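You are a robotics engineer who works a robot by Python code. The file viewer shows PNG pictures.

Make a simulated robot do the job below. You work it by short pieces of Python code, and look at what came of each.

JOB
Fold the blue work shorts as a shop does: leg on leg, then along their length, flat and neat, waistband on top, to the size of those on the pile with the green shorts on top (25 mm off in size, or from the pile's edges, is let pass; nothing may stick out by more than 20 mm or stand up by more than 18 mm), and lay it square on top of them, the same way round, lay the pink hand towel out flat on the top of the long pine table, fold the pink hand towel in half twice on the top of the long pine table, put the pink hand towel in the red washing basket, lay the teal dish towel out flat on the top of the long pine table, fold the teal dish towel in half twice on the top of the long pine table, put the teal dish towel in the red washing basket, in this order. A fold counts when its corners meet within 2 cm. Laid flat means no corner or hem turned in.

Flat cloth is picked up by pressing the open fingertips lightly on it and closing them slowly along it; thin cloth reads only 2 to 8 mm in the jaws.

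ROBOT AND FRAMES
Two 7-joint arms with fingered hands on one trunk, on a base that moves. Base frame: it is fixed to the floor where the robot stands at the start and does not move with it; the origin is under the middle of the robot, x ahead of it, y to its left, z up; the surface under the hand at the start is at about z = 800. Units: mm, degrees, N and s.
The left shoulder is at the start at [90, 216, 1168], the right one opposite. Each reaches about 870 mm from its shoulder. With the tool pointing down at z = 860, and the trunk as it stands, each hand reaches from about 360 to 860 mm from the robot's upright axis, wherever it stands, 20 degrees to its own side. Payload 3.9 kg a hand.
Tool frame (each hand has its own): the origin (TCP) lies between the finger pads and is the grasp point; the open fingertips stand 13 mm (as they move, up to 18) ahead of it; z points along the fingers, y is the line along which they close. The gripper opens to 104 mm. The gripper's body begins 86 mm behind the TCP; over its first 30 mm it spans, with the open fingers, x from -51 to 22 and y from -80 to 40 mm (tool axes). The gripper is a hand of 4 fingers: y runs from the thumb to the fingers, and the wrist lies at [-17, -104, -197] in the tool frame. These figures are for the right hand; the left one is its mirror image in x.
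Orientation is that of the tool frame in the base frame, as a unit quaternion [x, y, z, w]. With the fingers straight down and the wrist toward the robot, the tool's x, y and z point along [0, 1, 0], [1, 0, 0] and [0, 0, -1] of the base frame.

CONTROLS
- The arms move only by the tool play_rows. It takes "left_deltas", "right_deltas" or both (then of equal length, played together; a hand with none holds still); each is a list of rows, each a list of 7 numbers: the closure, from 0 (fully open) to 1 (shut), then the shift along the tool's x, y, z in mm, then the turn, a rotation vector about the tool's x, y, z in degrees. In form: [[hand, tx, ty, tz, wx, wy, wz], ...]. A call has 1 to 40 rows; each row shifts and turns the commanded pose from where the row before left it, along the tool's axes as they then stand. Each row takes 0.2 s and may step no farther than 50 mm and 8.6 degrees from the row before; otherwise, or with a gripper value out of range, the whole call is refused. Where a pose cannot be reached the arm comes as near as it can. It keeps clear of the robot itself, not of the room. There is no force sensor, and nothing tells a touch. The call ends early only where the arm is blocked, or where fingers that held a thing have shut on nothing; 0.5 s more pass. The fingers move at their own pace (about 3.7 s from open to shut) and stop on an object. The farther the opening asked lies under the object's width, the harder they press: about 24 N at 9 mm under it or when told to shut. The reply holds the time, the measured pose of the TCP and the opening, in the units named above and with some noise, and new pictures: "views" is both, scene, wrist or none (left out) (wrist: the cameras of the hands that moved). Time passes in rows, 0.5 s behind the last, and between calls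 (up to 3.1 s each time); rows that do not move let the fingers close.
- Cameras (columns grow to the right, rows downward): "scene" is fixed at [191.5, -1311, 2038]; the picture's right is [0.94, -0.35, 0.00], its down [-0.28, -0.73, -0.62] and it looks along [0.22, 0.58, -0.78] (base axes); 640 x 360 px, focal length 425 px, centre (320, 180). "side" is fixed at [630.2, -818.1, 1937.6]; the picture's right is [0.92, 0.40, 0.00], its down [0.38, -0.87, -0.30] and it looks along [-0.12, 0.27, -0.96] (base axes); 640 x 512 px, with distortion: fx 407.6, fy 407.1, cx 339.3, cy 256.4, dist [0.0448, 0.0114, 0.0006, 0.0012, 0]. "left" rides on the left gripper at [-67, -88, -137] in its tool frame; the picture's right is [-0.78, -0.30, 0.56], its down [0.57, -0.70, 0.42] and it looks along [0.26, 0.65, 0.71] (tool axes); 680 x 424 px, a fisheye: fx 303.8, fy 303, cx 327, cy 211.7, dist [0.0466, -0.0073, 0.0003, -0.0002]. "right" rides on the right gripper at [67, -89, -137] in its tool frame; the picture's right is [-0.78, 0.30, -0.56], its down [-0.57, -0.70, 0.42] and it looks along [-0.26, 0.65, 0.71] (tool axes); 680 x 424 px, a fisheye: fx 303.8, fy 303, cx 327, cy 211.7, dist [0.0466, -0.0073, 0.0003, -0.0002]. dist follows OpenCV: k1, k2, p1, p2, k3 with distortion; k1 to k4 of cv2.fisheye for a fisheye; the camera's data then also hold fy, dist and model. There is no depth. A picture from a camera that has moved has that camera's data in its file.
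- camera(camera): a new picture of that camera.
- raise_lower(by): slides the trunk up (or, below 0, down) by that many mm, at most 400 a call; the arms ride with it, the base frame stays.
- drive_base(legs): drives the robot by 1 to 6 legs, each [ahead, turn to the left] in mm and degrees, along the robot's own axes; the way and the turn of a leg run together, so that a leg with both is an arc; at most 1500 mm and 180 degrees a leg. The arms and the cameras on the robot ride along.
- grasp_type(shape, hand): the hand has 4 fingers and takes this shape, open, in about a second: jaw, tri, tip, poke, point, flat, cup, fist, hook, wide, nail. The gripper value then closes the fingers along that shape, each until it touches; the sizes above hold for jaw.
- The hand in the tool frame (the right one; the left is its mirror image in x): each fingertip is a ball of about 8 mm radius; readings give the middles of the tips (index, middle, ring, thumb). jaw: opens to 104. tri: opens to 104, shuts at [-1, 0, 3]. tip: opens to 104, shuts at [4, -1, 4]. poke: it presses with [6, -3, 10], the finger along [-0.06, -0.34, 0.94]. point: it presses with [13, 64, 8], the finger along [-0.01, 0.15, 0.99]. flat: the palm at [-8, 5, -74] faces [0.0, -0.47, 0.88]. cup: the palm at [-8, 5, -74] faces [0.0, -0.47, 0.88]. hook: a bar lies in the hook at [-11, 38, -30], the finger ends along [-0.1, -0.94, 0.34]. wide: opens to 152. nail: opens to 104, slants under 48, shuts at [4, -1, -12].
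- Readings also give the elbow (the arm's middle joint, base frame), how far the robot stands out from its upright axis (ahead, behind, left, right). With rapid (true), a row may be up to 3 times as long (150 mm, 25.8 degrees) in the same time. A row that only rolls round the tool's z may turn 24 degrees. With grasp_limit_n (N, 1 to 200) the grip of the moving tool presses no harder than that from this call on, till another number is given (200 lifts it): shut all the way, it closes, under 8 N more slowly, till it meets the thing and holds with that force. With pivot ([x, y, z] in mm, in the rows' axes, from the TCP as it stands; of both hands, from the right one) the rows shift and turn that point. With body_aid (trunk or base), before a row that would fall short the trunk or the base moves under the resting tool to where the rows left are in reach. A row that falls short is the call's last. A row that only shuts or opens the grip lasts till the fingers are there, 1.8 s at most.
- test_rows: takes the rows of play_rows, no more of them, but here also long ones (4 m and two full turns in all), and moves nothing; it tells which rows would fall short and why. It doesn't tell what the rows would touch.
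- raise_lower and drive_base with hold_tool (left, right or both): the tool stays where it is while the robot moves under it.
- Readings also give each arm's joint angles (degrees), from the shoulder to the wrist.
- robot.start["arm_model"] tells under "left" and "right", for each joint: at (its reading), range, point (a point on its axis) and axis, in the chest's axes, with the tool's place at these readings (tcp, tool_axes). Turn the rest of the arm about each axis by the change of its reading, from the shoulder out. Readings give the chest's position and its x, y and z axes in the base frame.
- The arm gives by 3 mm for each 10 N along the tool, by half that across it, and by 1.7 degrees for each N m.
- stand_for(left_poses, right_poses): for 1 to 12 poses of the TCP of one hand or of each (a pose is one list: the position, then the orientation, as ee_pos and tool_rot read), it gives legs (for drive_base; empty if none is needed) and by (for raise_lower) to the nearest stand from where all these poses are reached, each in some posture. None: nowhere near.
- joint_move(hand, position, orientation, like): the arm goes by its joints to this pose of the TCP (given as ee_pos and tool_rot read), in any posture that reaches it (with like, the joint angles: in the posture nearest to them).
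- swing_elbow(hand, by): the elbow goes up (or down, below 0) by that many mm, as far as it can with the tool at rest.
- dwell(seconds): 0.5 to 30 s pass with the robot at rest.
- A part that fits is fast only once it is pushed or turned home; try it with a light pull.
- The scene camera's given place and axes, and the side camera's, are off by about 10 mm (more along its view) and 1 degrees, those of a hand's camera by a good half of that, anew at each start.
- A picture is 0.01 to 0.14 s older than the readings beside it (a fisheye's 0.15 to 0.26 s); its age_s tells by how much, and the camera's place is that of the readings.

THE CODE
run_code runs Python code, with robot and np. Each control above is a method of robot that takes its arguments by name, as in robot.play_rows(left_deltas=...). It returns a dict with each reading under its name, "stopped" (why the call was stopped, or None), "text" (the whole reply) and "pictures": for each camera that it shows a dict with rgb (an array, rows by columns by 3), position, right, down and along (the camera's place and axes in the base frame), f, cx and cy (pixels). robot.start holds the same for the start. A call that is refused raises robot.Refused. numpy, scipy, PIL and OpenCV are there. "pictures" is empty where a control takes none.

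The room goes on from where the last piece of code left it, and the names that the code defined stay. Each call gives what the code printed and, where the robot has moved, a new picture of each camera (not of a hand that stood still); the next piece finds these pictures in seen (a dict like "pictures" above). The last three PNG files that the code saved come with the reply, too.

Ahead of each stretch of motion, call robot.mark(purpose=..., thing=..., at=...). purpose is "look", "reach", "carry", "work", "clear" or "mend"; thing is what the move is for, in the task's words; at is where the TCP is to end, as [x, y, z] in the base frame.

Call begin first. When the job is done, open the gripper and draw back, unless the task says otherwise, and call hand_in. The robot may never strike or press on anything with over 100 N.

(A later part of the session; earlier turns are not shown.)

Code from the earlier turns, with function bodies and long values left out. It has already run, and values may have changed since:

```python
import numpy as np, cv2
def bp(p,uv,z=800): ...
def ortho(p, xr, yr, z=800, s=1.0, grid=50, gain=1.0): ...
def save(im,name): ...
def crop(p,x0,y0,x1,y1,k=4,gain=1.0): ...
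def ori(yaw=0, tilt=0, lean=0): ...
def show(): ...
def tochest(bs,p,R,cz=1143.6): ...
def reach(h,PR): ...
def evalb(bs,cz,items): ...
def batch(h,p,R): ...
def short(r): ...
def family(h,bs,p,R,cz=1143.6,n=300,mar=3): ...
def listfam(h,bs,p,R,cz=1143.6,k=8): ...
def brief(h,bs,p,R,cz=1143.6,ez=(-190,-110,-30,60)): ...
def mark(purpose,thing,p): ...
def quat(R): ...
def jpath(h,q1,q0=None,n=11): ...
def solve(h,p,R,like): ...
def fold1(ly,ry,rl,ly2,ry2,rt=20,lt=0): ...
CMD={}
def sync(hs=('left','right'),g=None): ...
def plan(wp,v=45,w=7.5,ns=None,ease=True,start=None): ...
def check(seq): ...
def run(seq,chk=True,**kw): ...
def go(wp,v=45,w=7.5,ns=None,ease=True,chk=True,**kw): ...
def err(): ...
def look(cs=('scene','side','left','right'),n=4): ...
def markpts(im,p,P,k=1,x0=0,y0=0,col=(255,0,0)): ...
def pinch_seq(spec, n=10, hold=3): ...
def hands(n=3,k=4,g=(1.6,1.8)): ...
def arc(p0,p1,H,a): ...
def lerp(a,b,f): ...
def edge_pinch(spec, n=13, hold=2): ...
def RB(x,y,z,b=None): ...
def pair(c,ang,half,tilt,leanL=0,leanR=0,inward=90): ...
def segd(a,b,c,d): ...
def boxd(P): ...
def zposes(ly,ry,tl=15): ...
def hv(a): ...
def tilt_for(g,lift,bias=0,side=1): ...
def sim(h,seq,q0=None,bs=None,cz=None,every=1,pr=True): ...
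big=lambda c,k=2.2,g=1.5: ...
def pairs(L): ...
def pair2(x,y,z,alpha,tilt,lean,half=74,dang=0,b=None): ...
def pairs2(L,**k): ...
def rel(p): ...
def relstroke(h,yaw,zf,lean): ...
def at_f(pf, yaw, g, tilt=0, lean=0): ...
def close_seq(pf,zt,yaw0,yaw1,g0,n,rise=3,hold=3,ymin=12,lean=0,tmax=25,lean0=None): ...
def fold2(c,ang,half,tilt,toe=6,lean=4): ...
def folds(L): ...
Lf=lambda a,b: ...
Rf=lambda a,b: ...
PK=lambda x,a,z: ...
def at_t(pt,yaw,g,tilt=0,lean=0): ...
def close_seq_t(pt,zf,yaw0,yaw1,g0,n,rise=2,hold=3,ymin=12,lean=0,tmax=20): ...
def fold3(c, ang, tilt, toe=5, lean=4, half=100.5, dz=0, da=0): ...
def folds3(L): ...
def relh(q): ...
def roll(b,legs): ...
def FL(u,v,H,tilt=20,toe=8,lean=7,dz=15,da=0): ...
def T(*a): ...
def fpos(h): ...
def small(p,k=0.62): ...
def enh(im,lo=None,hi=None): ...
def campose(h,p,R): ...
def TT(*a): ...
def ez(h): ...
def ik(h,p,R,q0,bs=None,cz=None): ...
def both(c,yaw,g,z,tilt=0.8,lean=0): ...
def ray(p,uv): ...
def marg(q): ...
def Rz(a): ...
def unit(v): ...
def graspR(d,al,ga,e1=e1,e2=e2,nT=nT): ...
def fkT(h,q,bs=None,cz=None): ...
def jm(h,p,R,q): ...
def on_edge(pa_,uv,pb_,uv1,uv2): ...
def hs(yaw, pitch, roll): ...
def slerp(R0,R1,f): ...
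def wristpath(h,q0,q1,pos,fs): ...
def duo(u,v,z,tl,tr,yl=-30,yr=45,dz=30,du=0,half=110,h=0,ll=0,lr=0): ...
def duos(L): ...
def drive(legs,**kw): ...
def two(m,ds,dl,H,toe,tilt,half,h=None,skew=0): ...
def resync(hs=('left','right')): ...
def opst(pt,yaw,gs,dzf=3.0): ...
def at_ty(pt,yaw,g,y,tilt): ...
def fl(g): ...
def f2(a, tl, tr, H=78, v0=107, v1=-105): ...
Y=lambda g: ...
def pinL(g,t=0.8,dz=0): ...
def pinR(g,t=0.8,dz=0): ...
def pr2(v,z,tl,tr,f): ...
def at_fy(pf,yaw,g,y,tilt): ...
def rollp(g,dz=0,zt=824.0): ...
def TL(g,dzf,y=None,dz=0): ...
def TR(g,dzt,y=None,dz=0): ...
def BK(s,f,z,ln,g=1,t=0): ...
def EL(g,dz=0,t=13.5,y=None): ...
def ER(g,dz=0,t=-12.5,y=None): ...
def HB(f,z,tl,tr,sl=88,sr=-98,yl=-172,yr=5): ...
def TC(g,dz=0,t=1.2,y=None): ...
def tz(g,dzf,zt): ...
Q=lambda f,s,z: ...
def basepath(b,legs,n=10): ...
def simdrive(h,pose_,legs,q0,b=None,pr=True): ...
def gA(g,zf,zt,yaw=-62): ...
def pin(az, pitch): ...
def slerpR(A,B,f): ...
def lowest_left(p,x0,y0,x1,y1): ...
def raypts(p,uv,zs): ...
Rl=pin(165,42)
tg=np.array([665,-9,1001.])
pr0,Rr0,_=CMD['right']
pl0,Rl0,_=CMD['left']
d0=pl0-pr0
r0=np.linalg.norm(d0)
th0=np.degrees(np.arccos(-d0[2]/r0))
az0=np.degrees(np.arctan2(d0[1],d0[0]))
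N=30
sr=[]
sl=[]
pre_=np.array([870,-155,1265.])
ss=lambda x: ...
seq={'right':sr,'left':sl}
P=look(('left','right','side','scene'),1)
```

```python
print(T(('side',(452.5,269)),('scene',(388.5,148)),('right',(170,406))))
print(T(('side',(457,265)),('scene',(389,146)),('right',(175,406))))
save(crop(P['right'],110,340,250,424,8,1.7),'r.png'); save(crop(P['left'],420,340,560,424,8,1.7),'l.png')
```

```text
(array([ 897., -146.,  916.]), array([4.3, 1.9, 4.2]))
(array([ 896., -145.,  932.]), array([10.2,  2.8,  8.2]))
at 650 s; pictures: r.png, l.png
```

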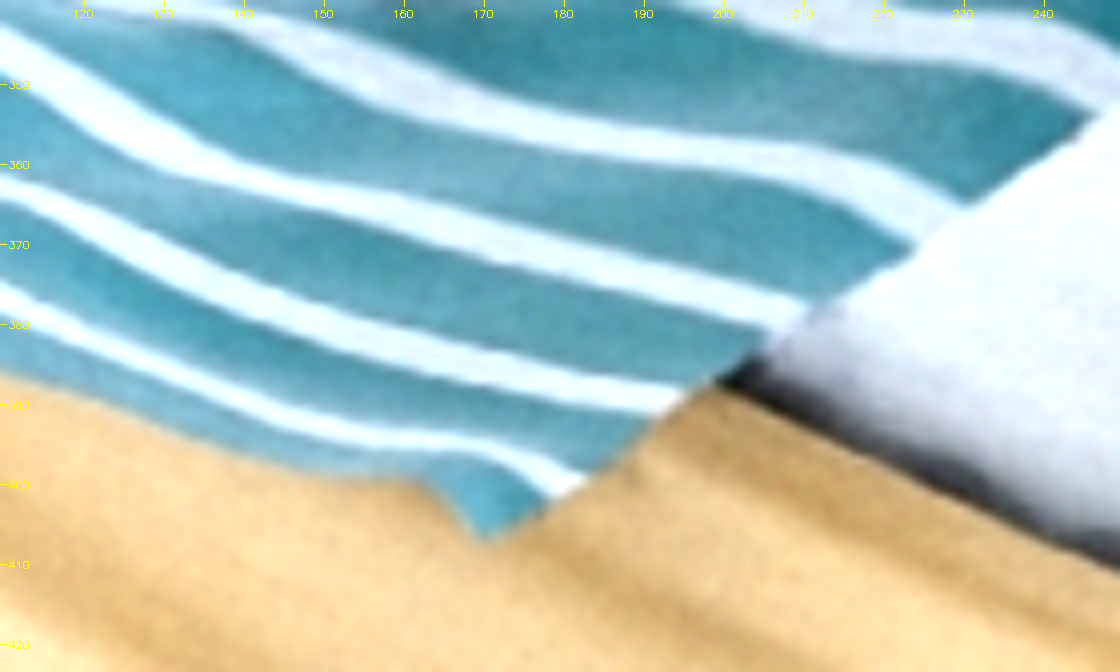

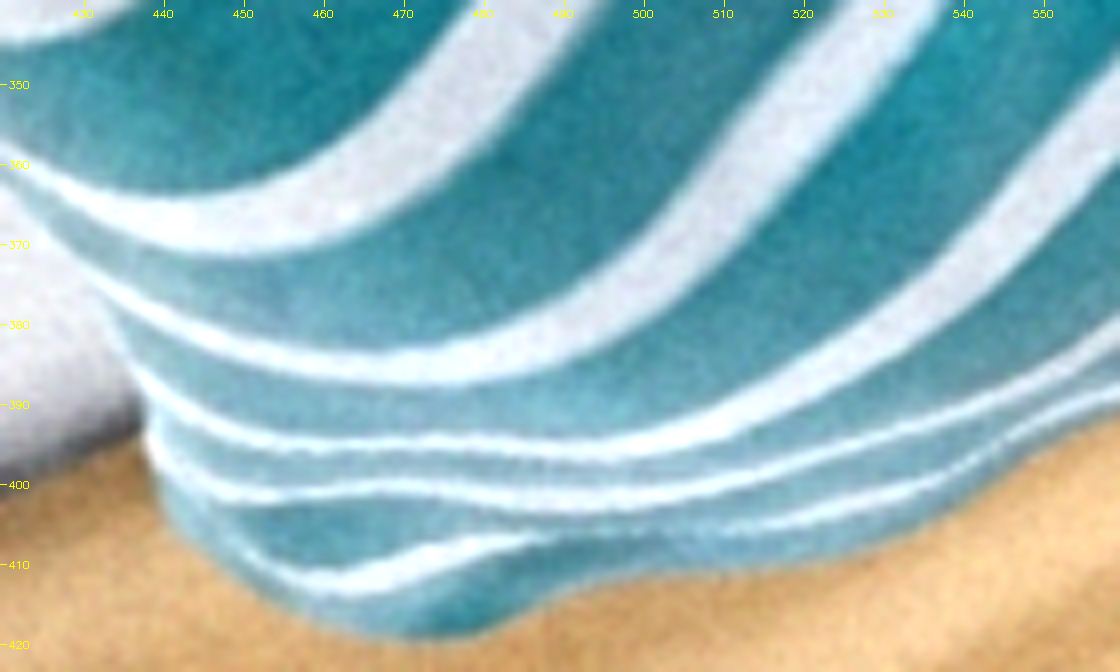

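```python
vr,vl=-162,274
pts=[(930,1215,25,0.7),(952,1178,25,1),(925,1138,22,1),(850,1070,15,1),(730,955,5,1),(640,862,-4,1),(602,828,-8,1)]
wr=[(np.array([u,lerp(-155,vr,k),z]),ori(0,t,0),1) for u,z,t,k in pts]
wl=[(np.array([u,lerp(263,vl,k),z]),ori(0,t,0),1) for u,z,t,k in pts]
seq=plan({'right':wr,'left':wl},ns=[4,3,3,4,6,5,3],ease=False)
o=sim('right',seq['right'],every=3); o=sim('left',seq['left'],every=3); print(check(seq))
```

```text
0 [ 888. -156. 1252.] e 0.0 [79, 47, -55, 111, 34, -88, 73] el [ 596. -475. 1249.] wr [ 711. -173. 1386.] box 338.0
3 [ 930. -160. 1215.] e 0.0 [77, 45, -58, 104, 30, -81, 72] el [ 599. -470. 1234.] wr [ 752. -177. 1349.] box 376.0
6 [ 952. -162. 1178.] e 0.0 [74, 43, -61, 100, 27, -76, 73] el [ 599. -467. 1218.] wr [ 774. -179. 1312.] box 398.0
9 [ 925. -162. 1138.] e 0.0 [70, 45, -62, 105, 26, -78, 76] el [ 591. -478. 1201.] wr [ 754. -179. 1281.] box 379.0
12 [ 870. -162. 1088.] e 0.0 [65, 47, -63, 115, 26, -83, 80] el [ 578. -495. 1180.] wr [ 714. -179. 1246.] box 338.0
15 [ 810. -162. 1033.] e 0.0 [59, 48, -66, 123, 24, -86, 84] el [ 561. -508. 1156.] wr [ 668. -179. 1204.] box 292.0
18 [ 749. -162.  974.] e 0.0 [52, 49, -72, 130, 20, -89, 89] el [ 543. -518. 1129.] wr [ 623. -179. 1157.] box 247.0
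21 [ 692. -162.  915.] e 0.0 [46, 48, -78, 132, 15, -89, 93] el [ 523. -523. 1102.] wr [ 582. -179. 1109.] box 207.0
24 [ 640. -162.  862.] e 0.0 [41, 47, -84, 132, 11, -89, 96] el [ 503. -524. 1080.] wr [ 549. -179. 1065.] box 173.0
27 [ 602. -162.  828.] e 0.0 [37, 46, -87, 132, 9, -88, 98] el [ 489. -524. 1065.] wr [ 526. -179. 1037.] box 151.0
0 [ 888.  265. 1252.] e 0.0 [58, 105, -47, 113, 70, -40, 44] el [ 374.  365. 1324.] wr [ 711.  282. 1386.] box 443.0
3 [ 930.  271. 1215.] e 0.0 [57, 96, -50, 105, 64, -39, 44] el [ 413.  365. 1295.] wr [ 752.  288. 1349.] box 476.0
6 [ 952.  274. 1178.] e 0.0 [55, 91, -52, 101, 59, -36, 45] el [ 431.  362. 1276.] wr [ 774.  291. 1312.] box 496.0
9 [ 925.  274. 1138.] e 0.0 [50, 95, -53, 106, 56, -33, 50] el [ 411.  368. 1280.] wr [ 754.  291. 1281.] box 480.0
12 [ 870.  274. 1088.] e 0.0 [43, 103, -54, 115, 54, -30, 56] el [ 375.  371. 1300.] wr [ 714.  291. 1246.] box 449.0
15 [ 810.  274. 1033.] e 0.0 [35, 111, -58, 123, 44, -24, 67] el [ 347.  368. 1323.] wr [ 668.  291. 1204.] box 415.0
18 [749. 274. 974.] e 0.0 [30, 116, -65, 127, 27, -19, 82] el [ 332.  363. 1337.] wr [ 623.  291. 1157.] box 385.0
21 [692. 274. 915.] e 0.0 [27, 116, -74, 128, 9, -16, 96] el [ 328.  364. 1335.] wr [ 582.  291. 1109.] box 361.0
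24 [640. 274. 862.] e 0.0 [25, 114, -81, 127, -2, -16, 103] el [ 330.  369. 1323.] wr [ 549.  291. 1065.] box 343.0
27 [602. 274. 828.] e 0.0 [22, 112, -84, 126, -8, -16, 106] el [ 331.  372. 1313.] wr [ 526.  291. 1037.] box 332.0
None
at 651 s; pictures: scene, side
```

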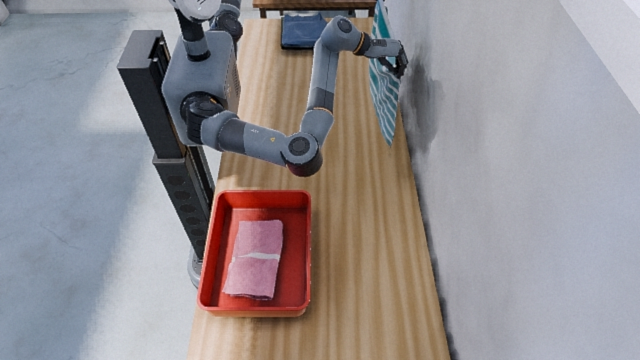

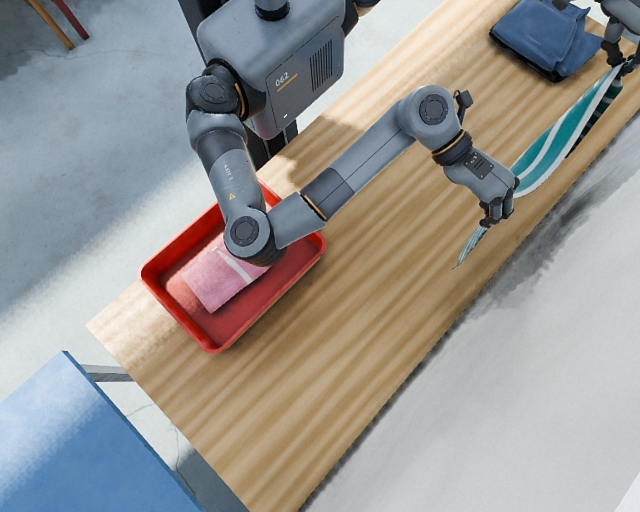

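```python
mark('work','teal dish towel',wr[-1][0])
s1={h:seq[h][:16] for h in seq}; s2={h:seq[h][16:] for h in seq}
r=run(s1); show()
Pp=P; P=look(('left','right','side','scene'),1)
save(np.hstack([big('left',1.2,1.4),big('right',1.2,1.4)]),'l.png');save(crop(P['side'],380,20,640,300,4,1.4),'s.png');save(crop(P['scene'],300,10,440,170,7,1.3),'c.png')
```

```text
t 654.3 stopped None base [ 246.2 -129.7   -0.3] chest z 1230.3
left [ 811.9  273.6 1032. ] ypr [ 0.  11.6  0.1] gap 3.2 q [38.0, 110.0, -60.0, 123.0, 44.0, -25.0, 67.0] elb [ 349.  372. 1321.]
   tips [[-6.8, 7.7, 1.4], [11.4, 3.0, 3.7], [30.2, 1.9, 0.1], [-1.2, -6.5, 1.1]]
right [ 812.2 -161.2 1033.1] ypr [-0.2 11.3  0.1] gap 0.0 q [59.0, 49.0, -66.0, 124.0, 24.0, -86.0, 84.0] elb [ 561. -506. 1157.]
   tips [[7.4, 4.3, 3.3], [-10.3, 2.2, 3.6], [-29.3, 0.9, 0.5], [-1.0, -4.4, 2.7]]
at 656 s; pictures: scene, right, left, side, l.png, s.png, c.png
```

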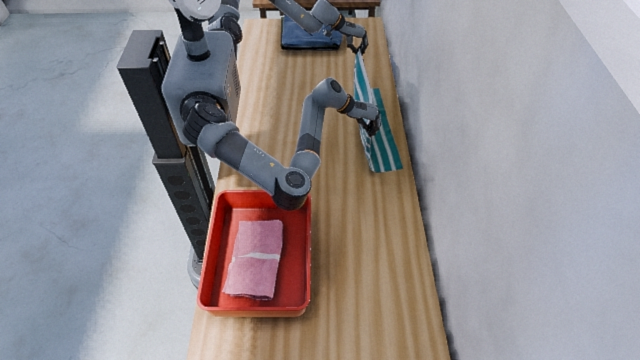

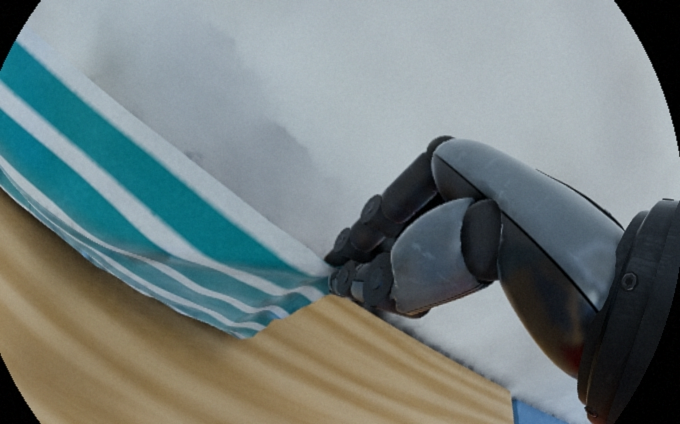

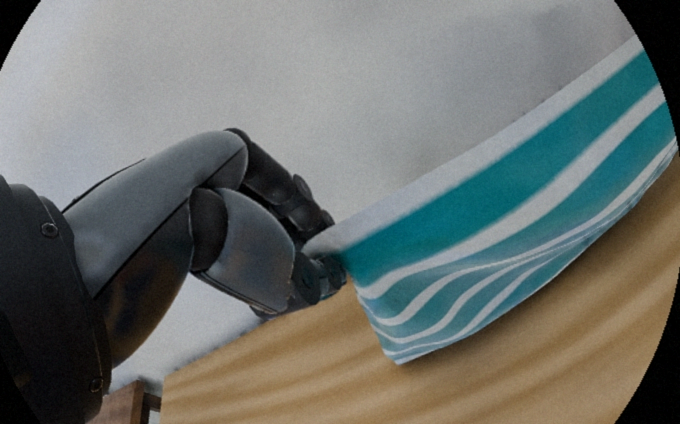

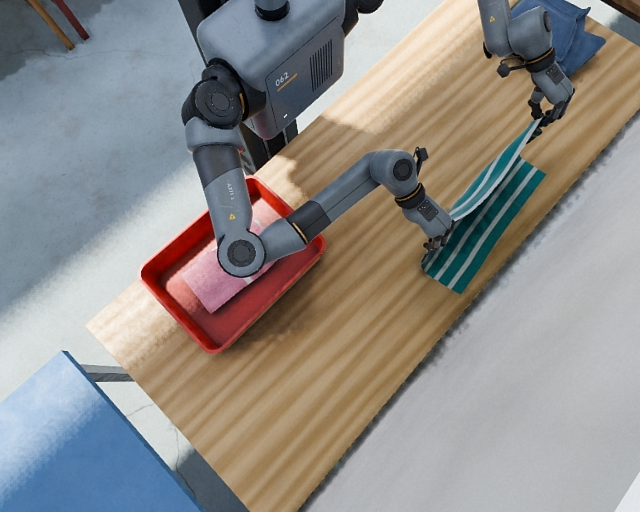

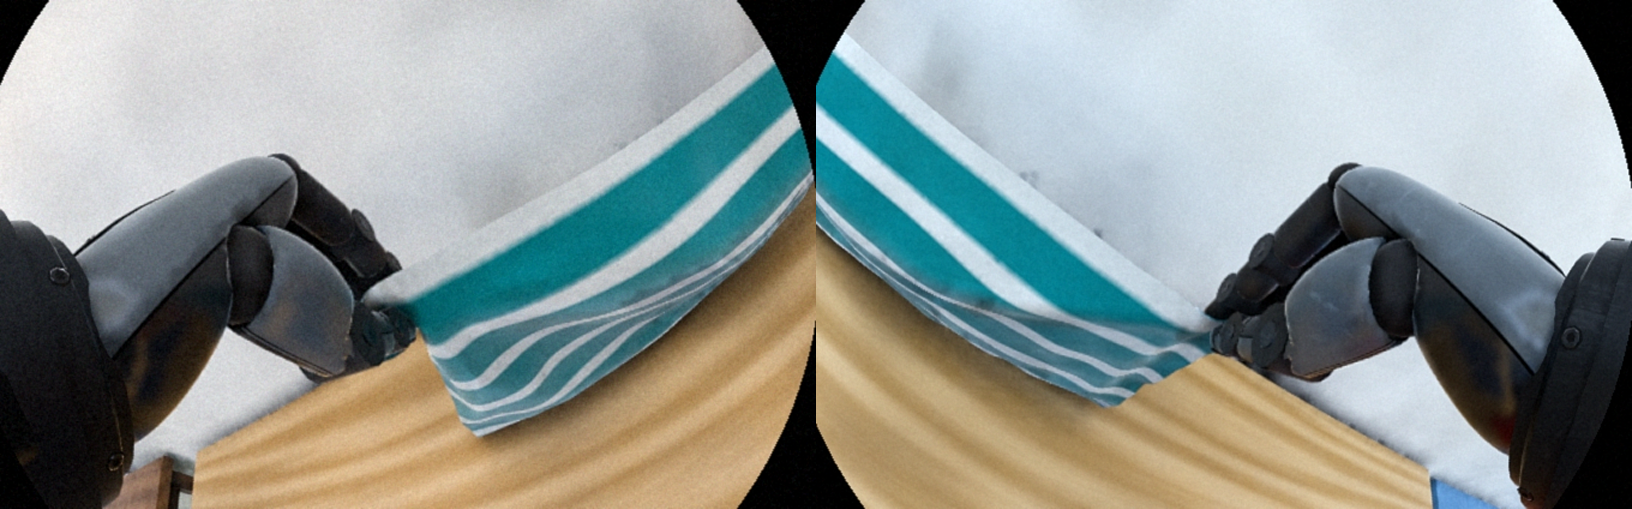

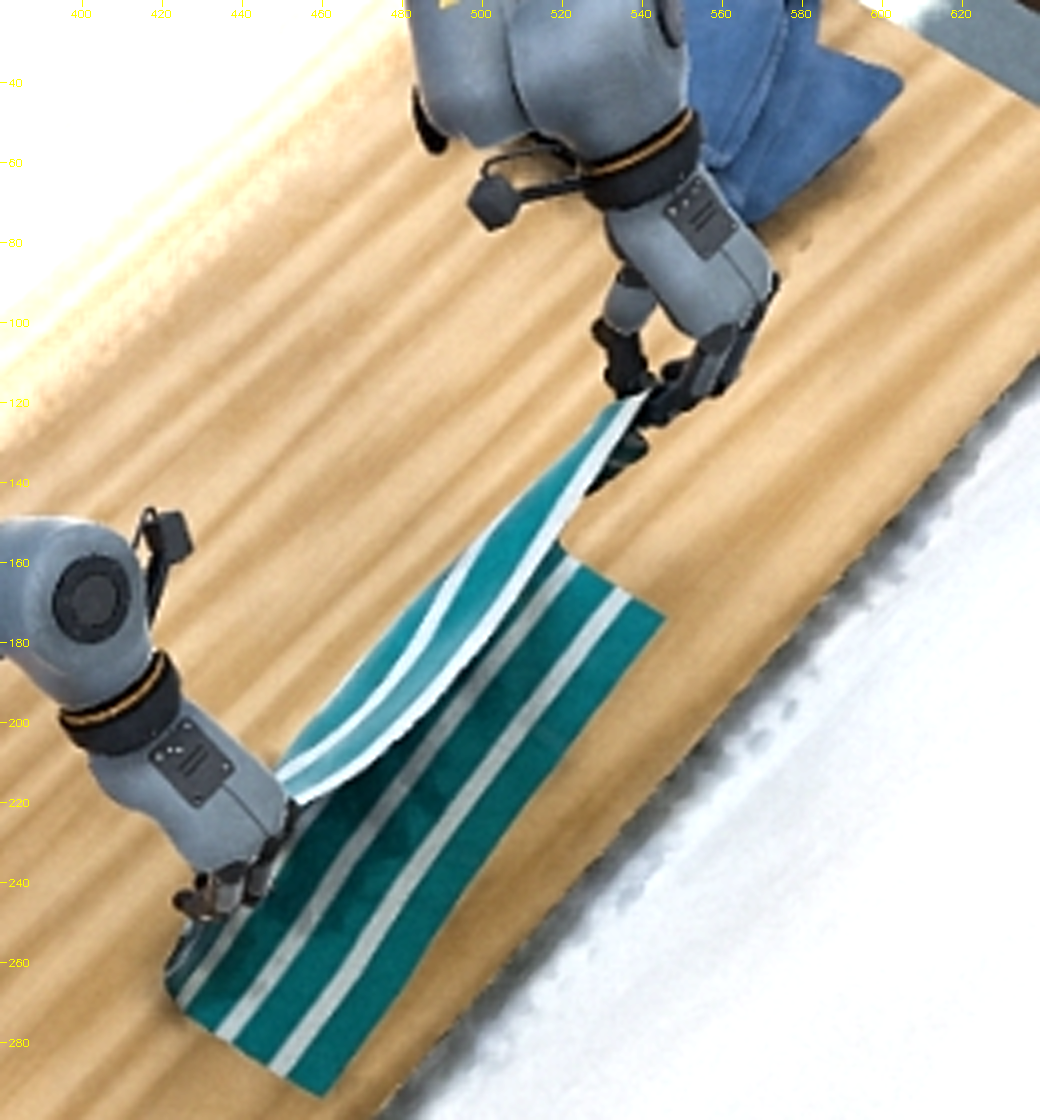

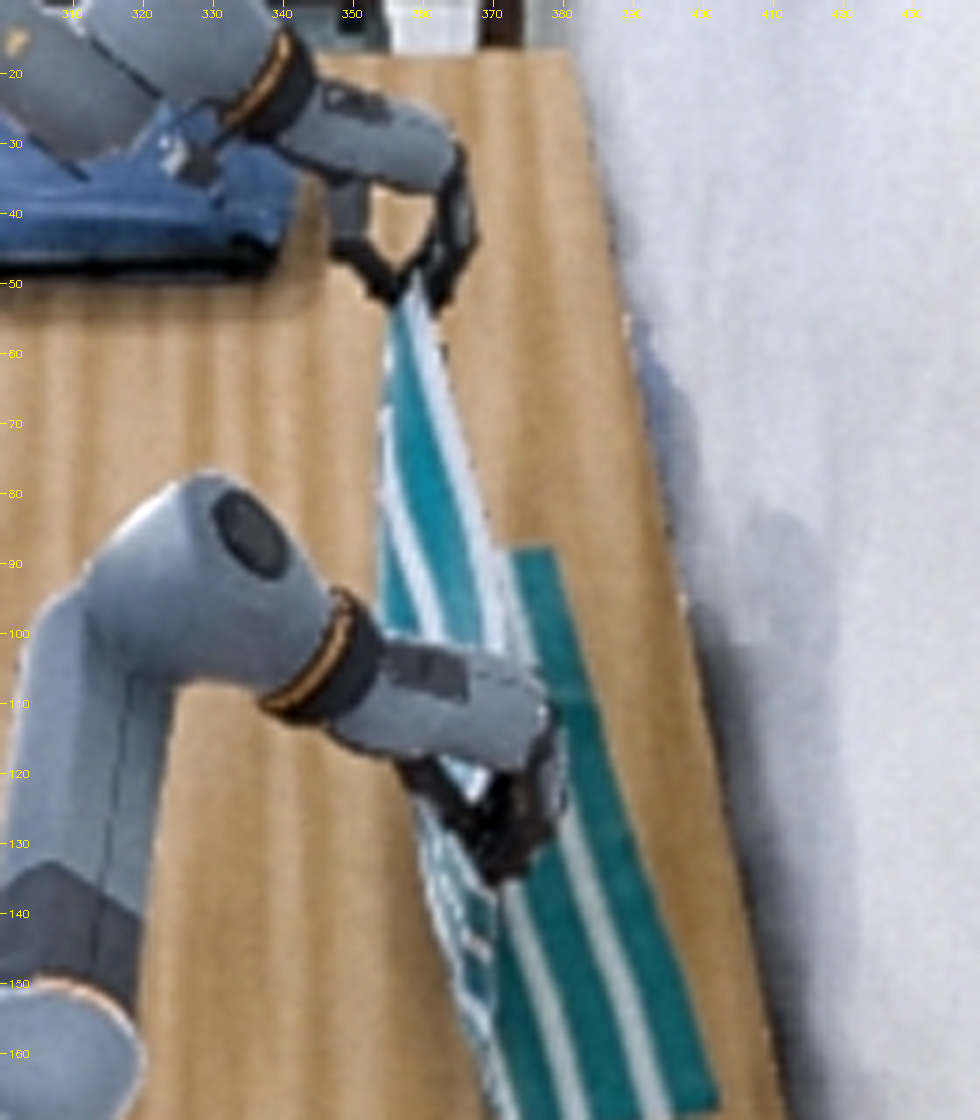

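```python
print(bp(P['side'],(460,293.5),801).round(),bp(P['side'],(545.5,174),801).round())
print(bp(P['side'],(448.5,288.5),801).round(),bp(P['side'],(435.5,280),801).round(),bp(P['side'],(537,168.5),801).round(),bp(P['side'],(524,160.5),801).round())
save(ortho(P['side'],(550,1020),(-280,380),z=801,s=1.8,grid=50,gain=1.2),'o.png')
```

```text
[[ 965. -144.  801.]] [[925. 333. 801.]]
[[ 932. -155.  801.]] [[ 889. -160.  801.]] [[895. 332. 801.]] [[849. 328. 801.]]
at 656 s; pictures: o.png
```

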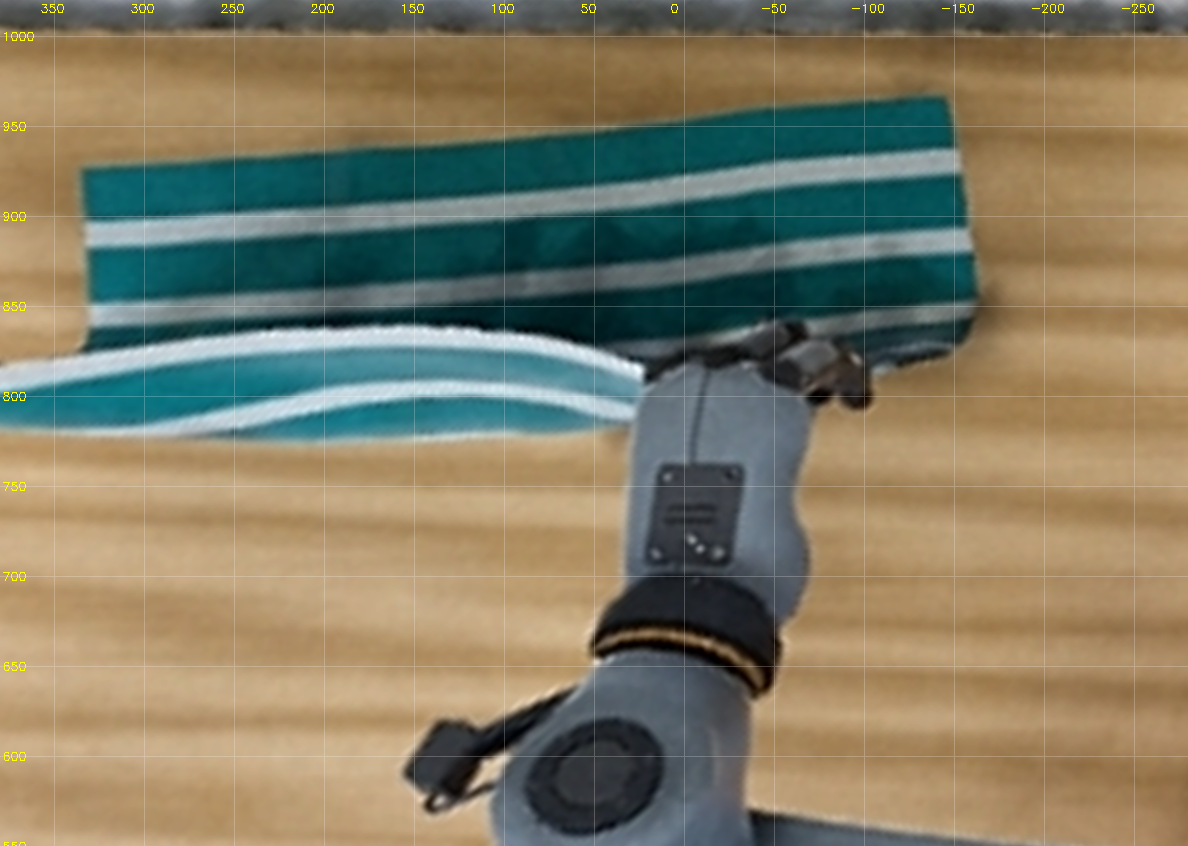

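```python
wr=[(np.array([725,-160,955.]),ori(0,5,0),1),(np.array([632,-158,860.]),ori(0,-4,0),1),(np.array([600,-157,828.]),ori(0,-8,0),1),(np.array([586,-157,818.]),ori(0,-9,0),1)]
wl=[(np.array([718,279,955.]),ori(0,5,0),1),(np.array([622,283,860.]),ori(0,-4,0),1),(np.array([590,285,828.]),ori(0,-8,0),1),(np.array([577,285,818.]),ori(0,-9,0),1)]
seq=plan({'right':wr,'left':wl},ns=[4,5,3,2],ease=False)
o=sim('right',seq['right'],every=4); o=sim('left',seq['left'],every=4); print(check(seq))
mark('work','teal dish towel',wr[-1][0])
r=run(seq); show(); err()
Pp=P; P=look(('left','right','side','scene'),2)
save(np.hstack([big('left',1.2,1.4),big('right',1.2,1.4)]),'l.png');save(ortho(P['side'],(480,1020),(-280,380),z=801,s=1.8,grid=50,gain=1.2),'o.png')
```

```text
0 [ 788. -161. 1013.] e 0.0 [56, 48, -68, 126, 22, -88, 86] el [ 555. -512. 1147.] wr [ 651. -178. 1188.] box 275.0
4 [ 705. -160.  935.] e 0.0 [48, 48, -76, 132, 16, -90, 92] el [ 530. -520. 1110.] wr [ 589. -176. 1125.] box 213.0
8 [ 632. -158.  860.] e 0.0 [41, 46, -85, 133, 10, -90, 97] el [ 504. -521. 1077.] wr [ 541. -175. 1063.] box 165.0
12 [ 592. -157.  822.] e 0.0 [37, 45, -89, 131, 8, -88, 99] el [ 489. -520. 1061.] wr [ 518. -174. 1032.] box 144.0
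13 [ 586. -157.  818.] e 0.0 [36, 45, -89, 131, 7, -88, 99] el [ 487. -520. 1059.] wr [ 514. -174. 1028.] box 140.0
0 [ 786.  275. 1013.] e 0.0 [35, 114, -63, 125, 38, -21, 73] el [ 337.  365. 1333.] wr [ 649.  292. 1188.] box 403.0
4 [697. 280. 935.] e 0.0 [33, 119, -79, 129, 8, -14, 97] el [ 319.  360. 1345.] wr [ 581.  297. 1125.] box 365.0
8 [622. 283. 860.] e 0.0 [34, 116, -93, 126, -14, -13, 112] el [ 321.  366. 1330.] wr [ 531.  300. 1063.] box 342.0
12 [583. 285. 822.] e 0.0 [31, 113, -97, 123, -20, -13, 116] el [ 326.  370. 1318.] wr [ 508.  302. 1032.] box 335.0
13 [577. 285. 818.] e 0.0 [31, 113, -97, 123, -21, -13, 117] el [ 326.  371. 1317.] wr [ 505.  302. 1028.] box 334.0
None
t 658.8 stopped None base [ 246.2 -129.7   -0.3] chest z 1228.8
left [577.3 284.9 818.1] ypr [ 0.1 -9.   0. ] gap 3.5 q [28.0, 113.0, -94.0, 124.0, -19.0, -14.0, 115.0] elb [ 326.  373. 1316.]
   tips [[-6.8, 7.7, 1.4], [11.4, 3.0, 3.7], [30.2, 1.9, 0.1], [-1.2, -6.5, 1.1]]
right [ 585.8 -156.6  820.1] ypr [-0.2 -9.4 -0.1] gap 0.0 q [36.0, 46.0, -89.0, 132.0, 8.0, -89.0, 99.0] elb [ 487. -519. 1059.]
   tips [[7.4, 4.3, 3.3], [-10.3, 2.2, 3.6], [-29.3, 0.9, 0.5], [-1.5, -5.2, 2.3]]
left cmd [577. 285. 818.] g 1.00 err [ 0.3 -0.1  0.1] rot [-0.   0.  -0.1] gap 3.5 
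    tipsT [[584.7, 278.1, 815.5], [579.7, 296.3, 814.0], [579.2, 315.1, 817.7], [570.7, 283.6, 818.0]] 
    tool [[-6.8, 7.7, 1.4], [11.4, 3.0, 3.7], [30.2, 1.9, 0.1], [-1.2, -6.5, 1.1]]
right cmd [ 586. -157.  818.] g 1.00 err [-0.2  0.4  2.1] rot [ 0.4 -0.1  0.2] gap 0.0 
    tipsT [[589.5, -149.3, 816.1], [587.3, -167.0, 816.2], [586.5, -185.9, 819.5], [580.3, -158.1, 818.7]] 
    tool [[7.4, 4.3, 3.3], [-10.3, 2.2, 3.6], [-29.3, 0.9, 0.5], [-1.5, -5.2, 2.3]]
at 659 s; pictures: scene, right, left, side, l.png, o.png
```

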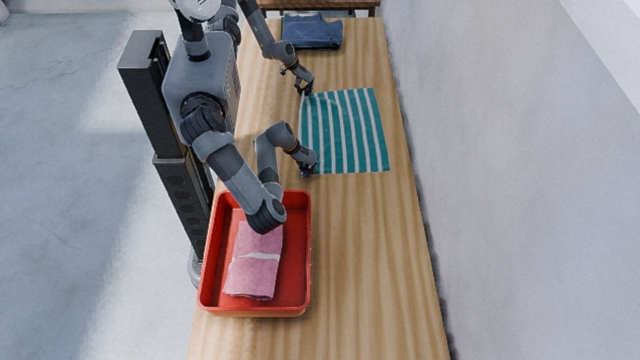

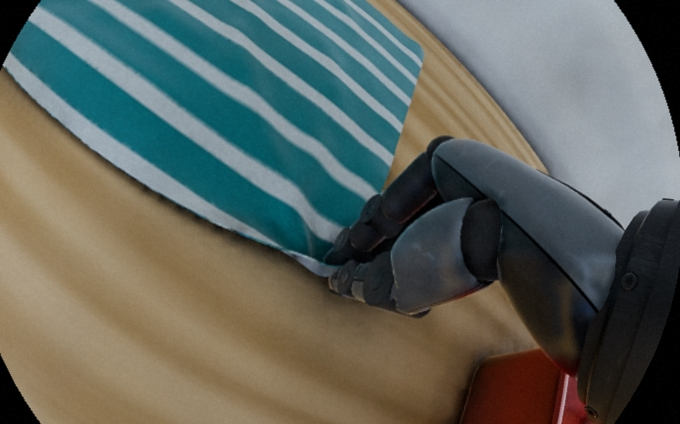

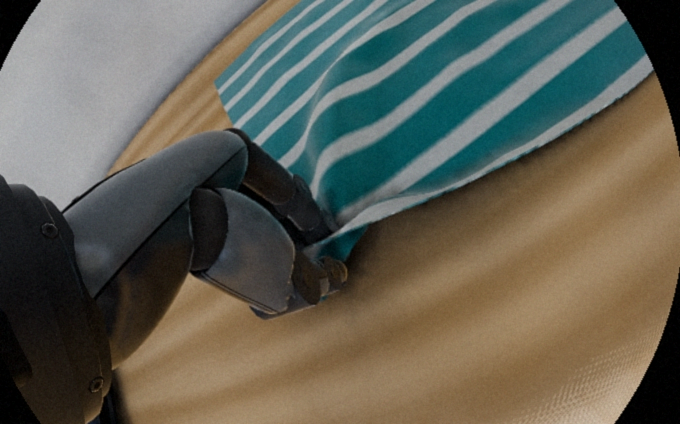

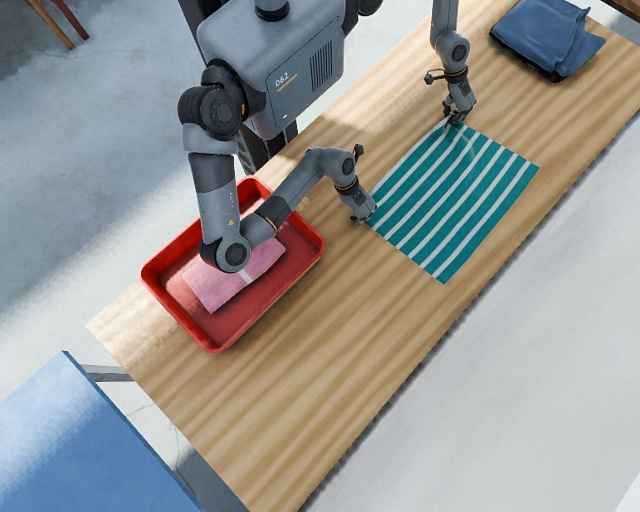

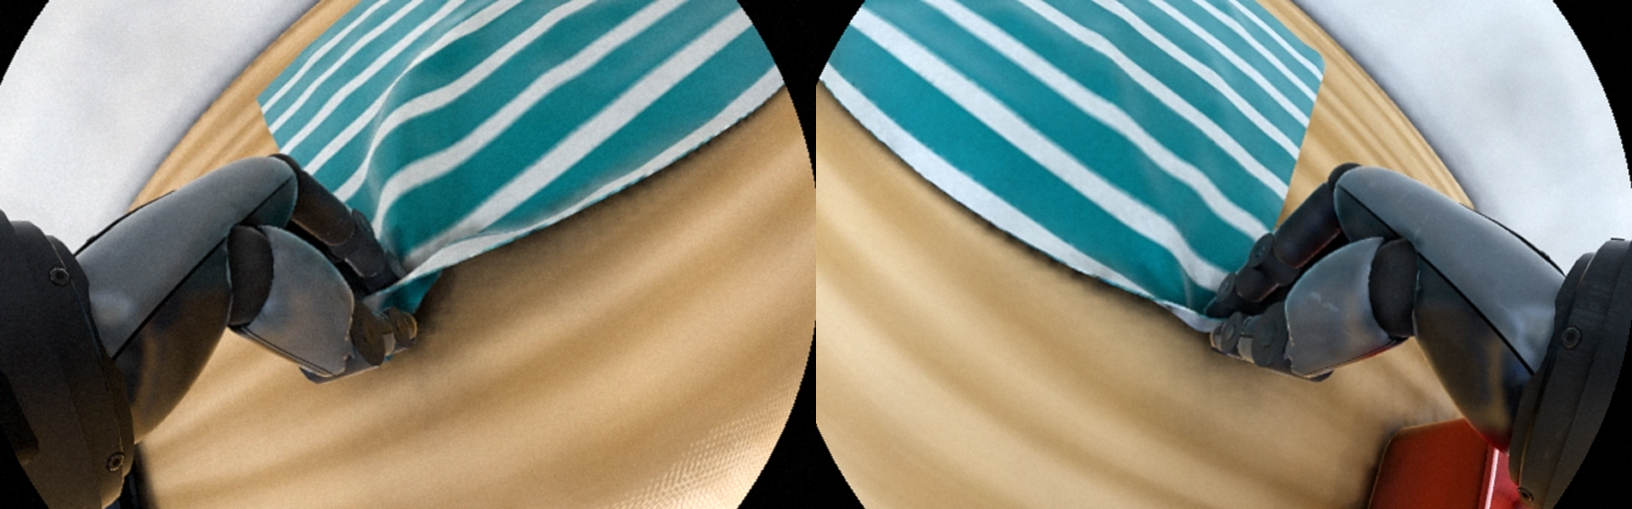

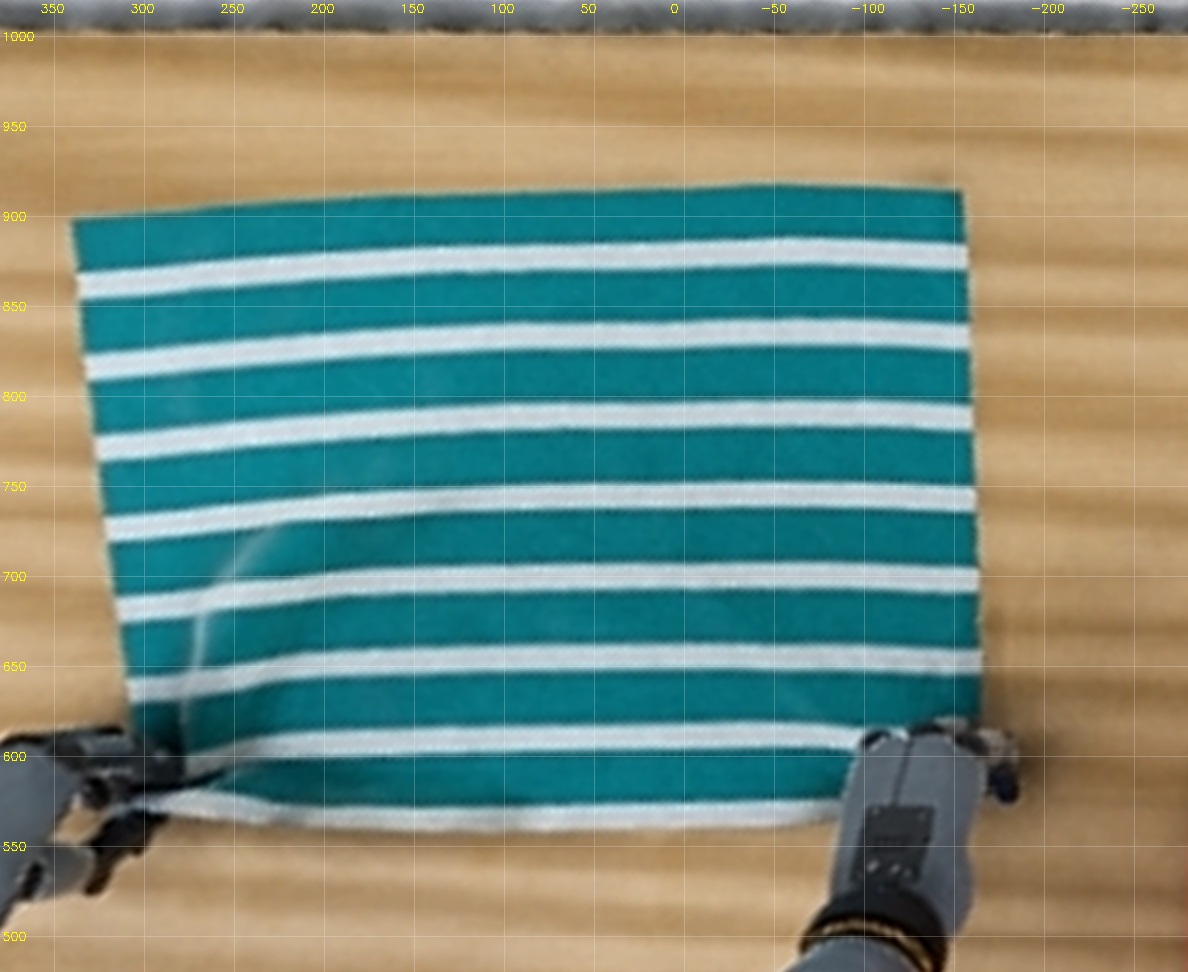

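```python
pl,Rl,_=CMD['left']; pr_,Rr,_=CMD['right']
fl=np.array([581,301,811.8]); fr=np.array([591,-157,812.6])
wl=[(pl+[-3,16,2],Rl,1),at_fy(fl,0,1,6,-10),at_fy(fl,0,0.8,Y(0.8),-12),at_fy(fl,0,0.55,Y(0.55),-12)]
wr=[(pr_,Rr,1),at_fy(fr,0,1,4,-10),at_fy(fr,0,0.8,Y(0.8),-12),at_fy(fr,0,0.55,Y(0.55),-12)]
seq=plan({'right':wr,'left':wl},ns=[3,2,3,4],ease=False)
o=sim('right',seq['right'],every=4); o=sim('left',seq['left'],every=4); print(check(seq))
mark('clear','teal dish towel',wr[-1][0])
r=run(seq); show(); err()
Pp=P; P=look(('left','right','side','scene'),2)
save(np.hstack([big('left',1.2,1.4),big('right',1.2,1.4)]),'l.png');save(ortho(P['side'],(480,1020),(-280,380),z=801,s=1.8,grid=50,gain=1.2),'o.png')
```

```text
0 [ 586. -157.  818.] e 0.0 [36, 45, -89, 132, 7, -89, 99] el [ 487. -520. 1057.] wr [ 514. -174. 1028.] box 140.0
4 [ 588. -157.  817.] e 0.0 [37, 45, -89, 131, 9, -88, 99] el [ 488. -520. 1058.] wr [ 519. -174. 1029.] box 145.0
8 [ 569. -157.  821.] e 0.0 [36, 45, -89, 134, 10, -90, 99] el [ 484. -521. 1056.] wr [ 508. -174. 1035.] box 133.0
11 [ 561. -157.  823.] e 0.0 [35, 45, -90, 135, 9, -91, 100] el [ 482. -521. 1055.] wr [ 499. -174. 1037.] box 124.0
0 [575. 293. 819.] e 0.0 [28, 114, -94, 122, -25, -11, 121] el [ 324.  369. 1320.] wr [ 503.  310. 1030.] box 340.0
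4 [576. 301. 817.] e 0.0 [28, 113, -94, 121, -21, -10, 118] el [ 326.  370. 1318.] wr [ 507.  318. 1028.] box 349.0
8 [559. 301. 820.] e 0.0 [26, 116, -93, 123, -16, -10, 113] el [ 320.  367. 1327.] wr [ 498.  318. 1034.] box 346.0
11 [551. 301. 822.] e 0.0 [28, 117, -96, 124, -23, -9, 118] el [ 316.  365. 1332.] wr [ 489.  318. 1036.] box 343.0
None
t 662.0 stopped None base [ 246.2 -129.7   -0.3] chest z 1228.7
left [550.9 300.5 822.5] ypr [  0.  -12.2   0. ] gap 45.8 q [27.0, 117.0, -95.0, 125.0, -19.0, -10.0, 114.0] elb [ 316.  367. 1332.]
   tips [[-10.4, 30.9, 4.6], [11.0, 31.0, 4.0], [32.4, 32.0, 0.9], [0.0, -31.9, 2.1]]
right [ 560.5 -156.   825.5] ypr [ -0.2 -12.5  -0. ] gap 42.0 q [35.0, 46.0, -89.0, 135.0, 10.0, -91.0, 99.0] elb [ 481. -520. 1055.]
   tips [[10.3, 29.9, 3.7], [-11.5, 30.4, 3.7], [-31.8, 31.3, 1.0], [1.1, -31.2, 2.3]]
left cmd [550.5 301.  822.2] g 0.55 err [ 0.3 -0.5  0.3] rot [ 0.2  0.  -0. ] gap 45.8 
    tipsT [[580.1, 290.1, 811.5], [580.3, 311.5, 812.0], [582.0, 332.9, 814.9], [519.3, 300.5, 827.2]] 
    tool [[-10.4, 30.9, 4.6], [11.0, 31.0, 4.0], [32.4, 32.0, 0.9], [0.0, -31.9, 2.1]]
right cmd [ 560.5 -157.   823. ] g 0.55 err [0.  1.  2.5] rot [0.5 0.  0.2] gap 42.0 
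    tipsT [[589.0, -145.9, 815.4], [589.4, -167.7, 815.3], [590.7, -188.0, 817.8], [529.6, -154.8, 830.0]] 
    tool [[10.3, 29.9, 3.7], [-11.5, 30.4, 3.7], [-31.8, 31.3, 1.0], [1.1, -31.2, 2.3]]
at 662 s; pictures: scene, right, left, side, l.png, o.png
```

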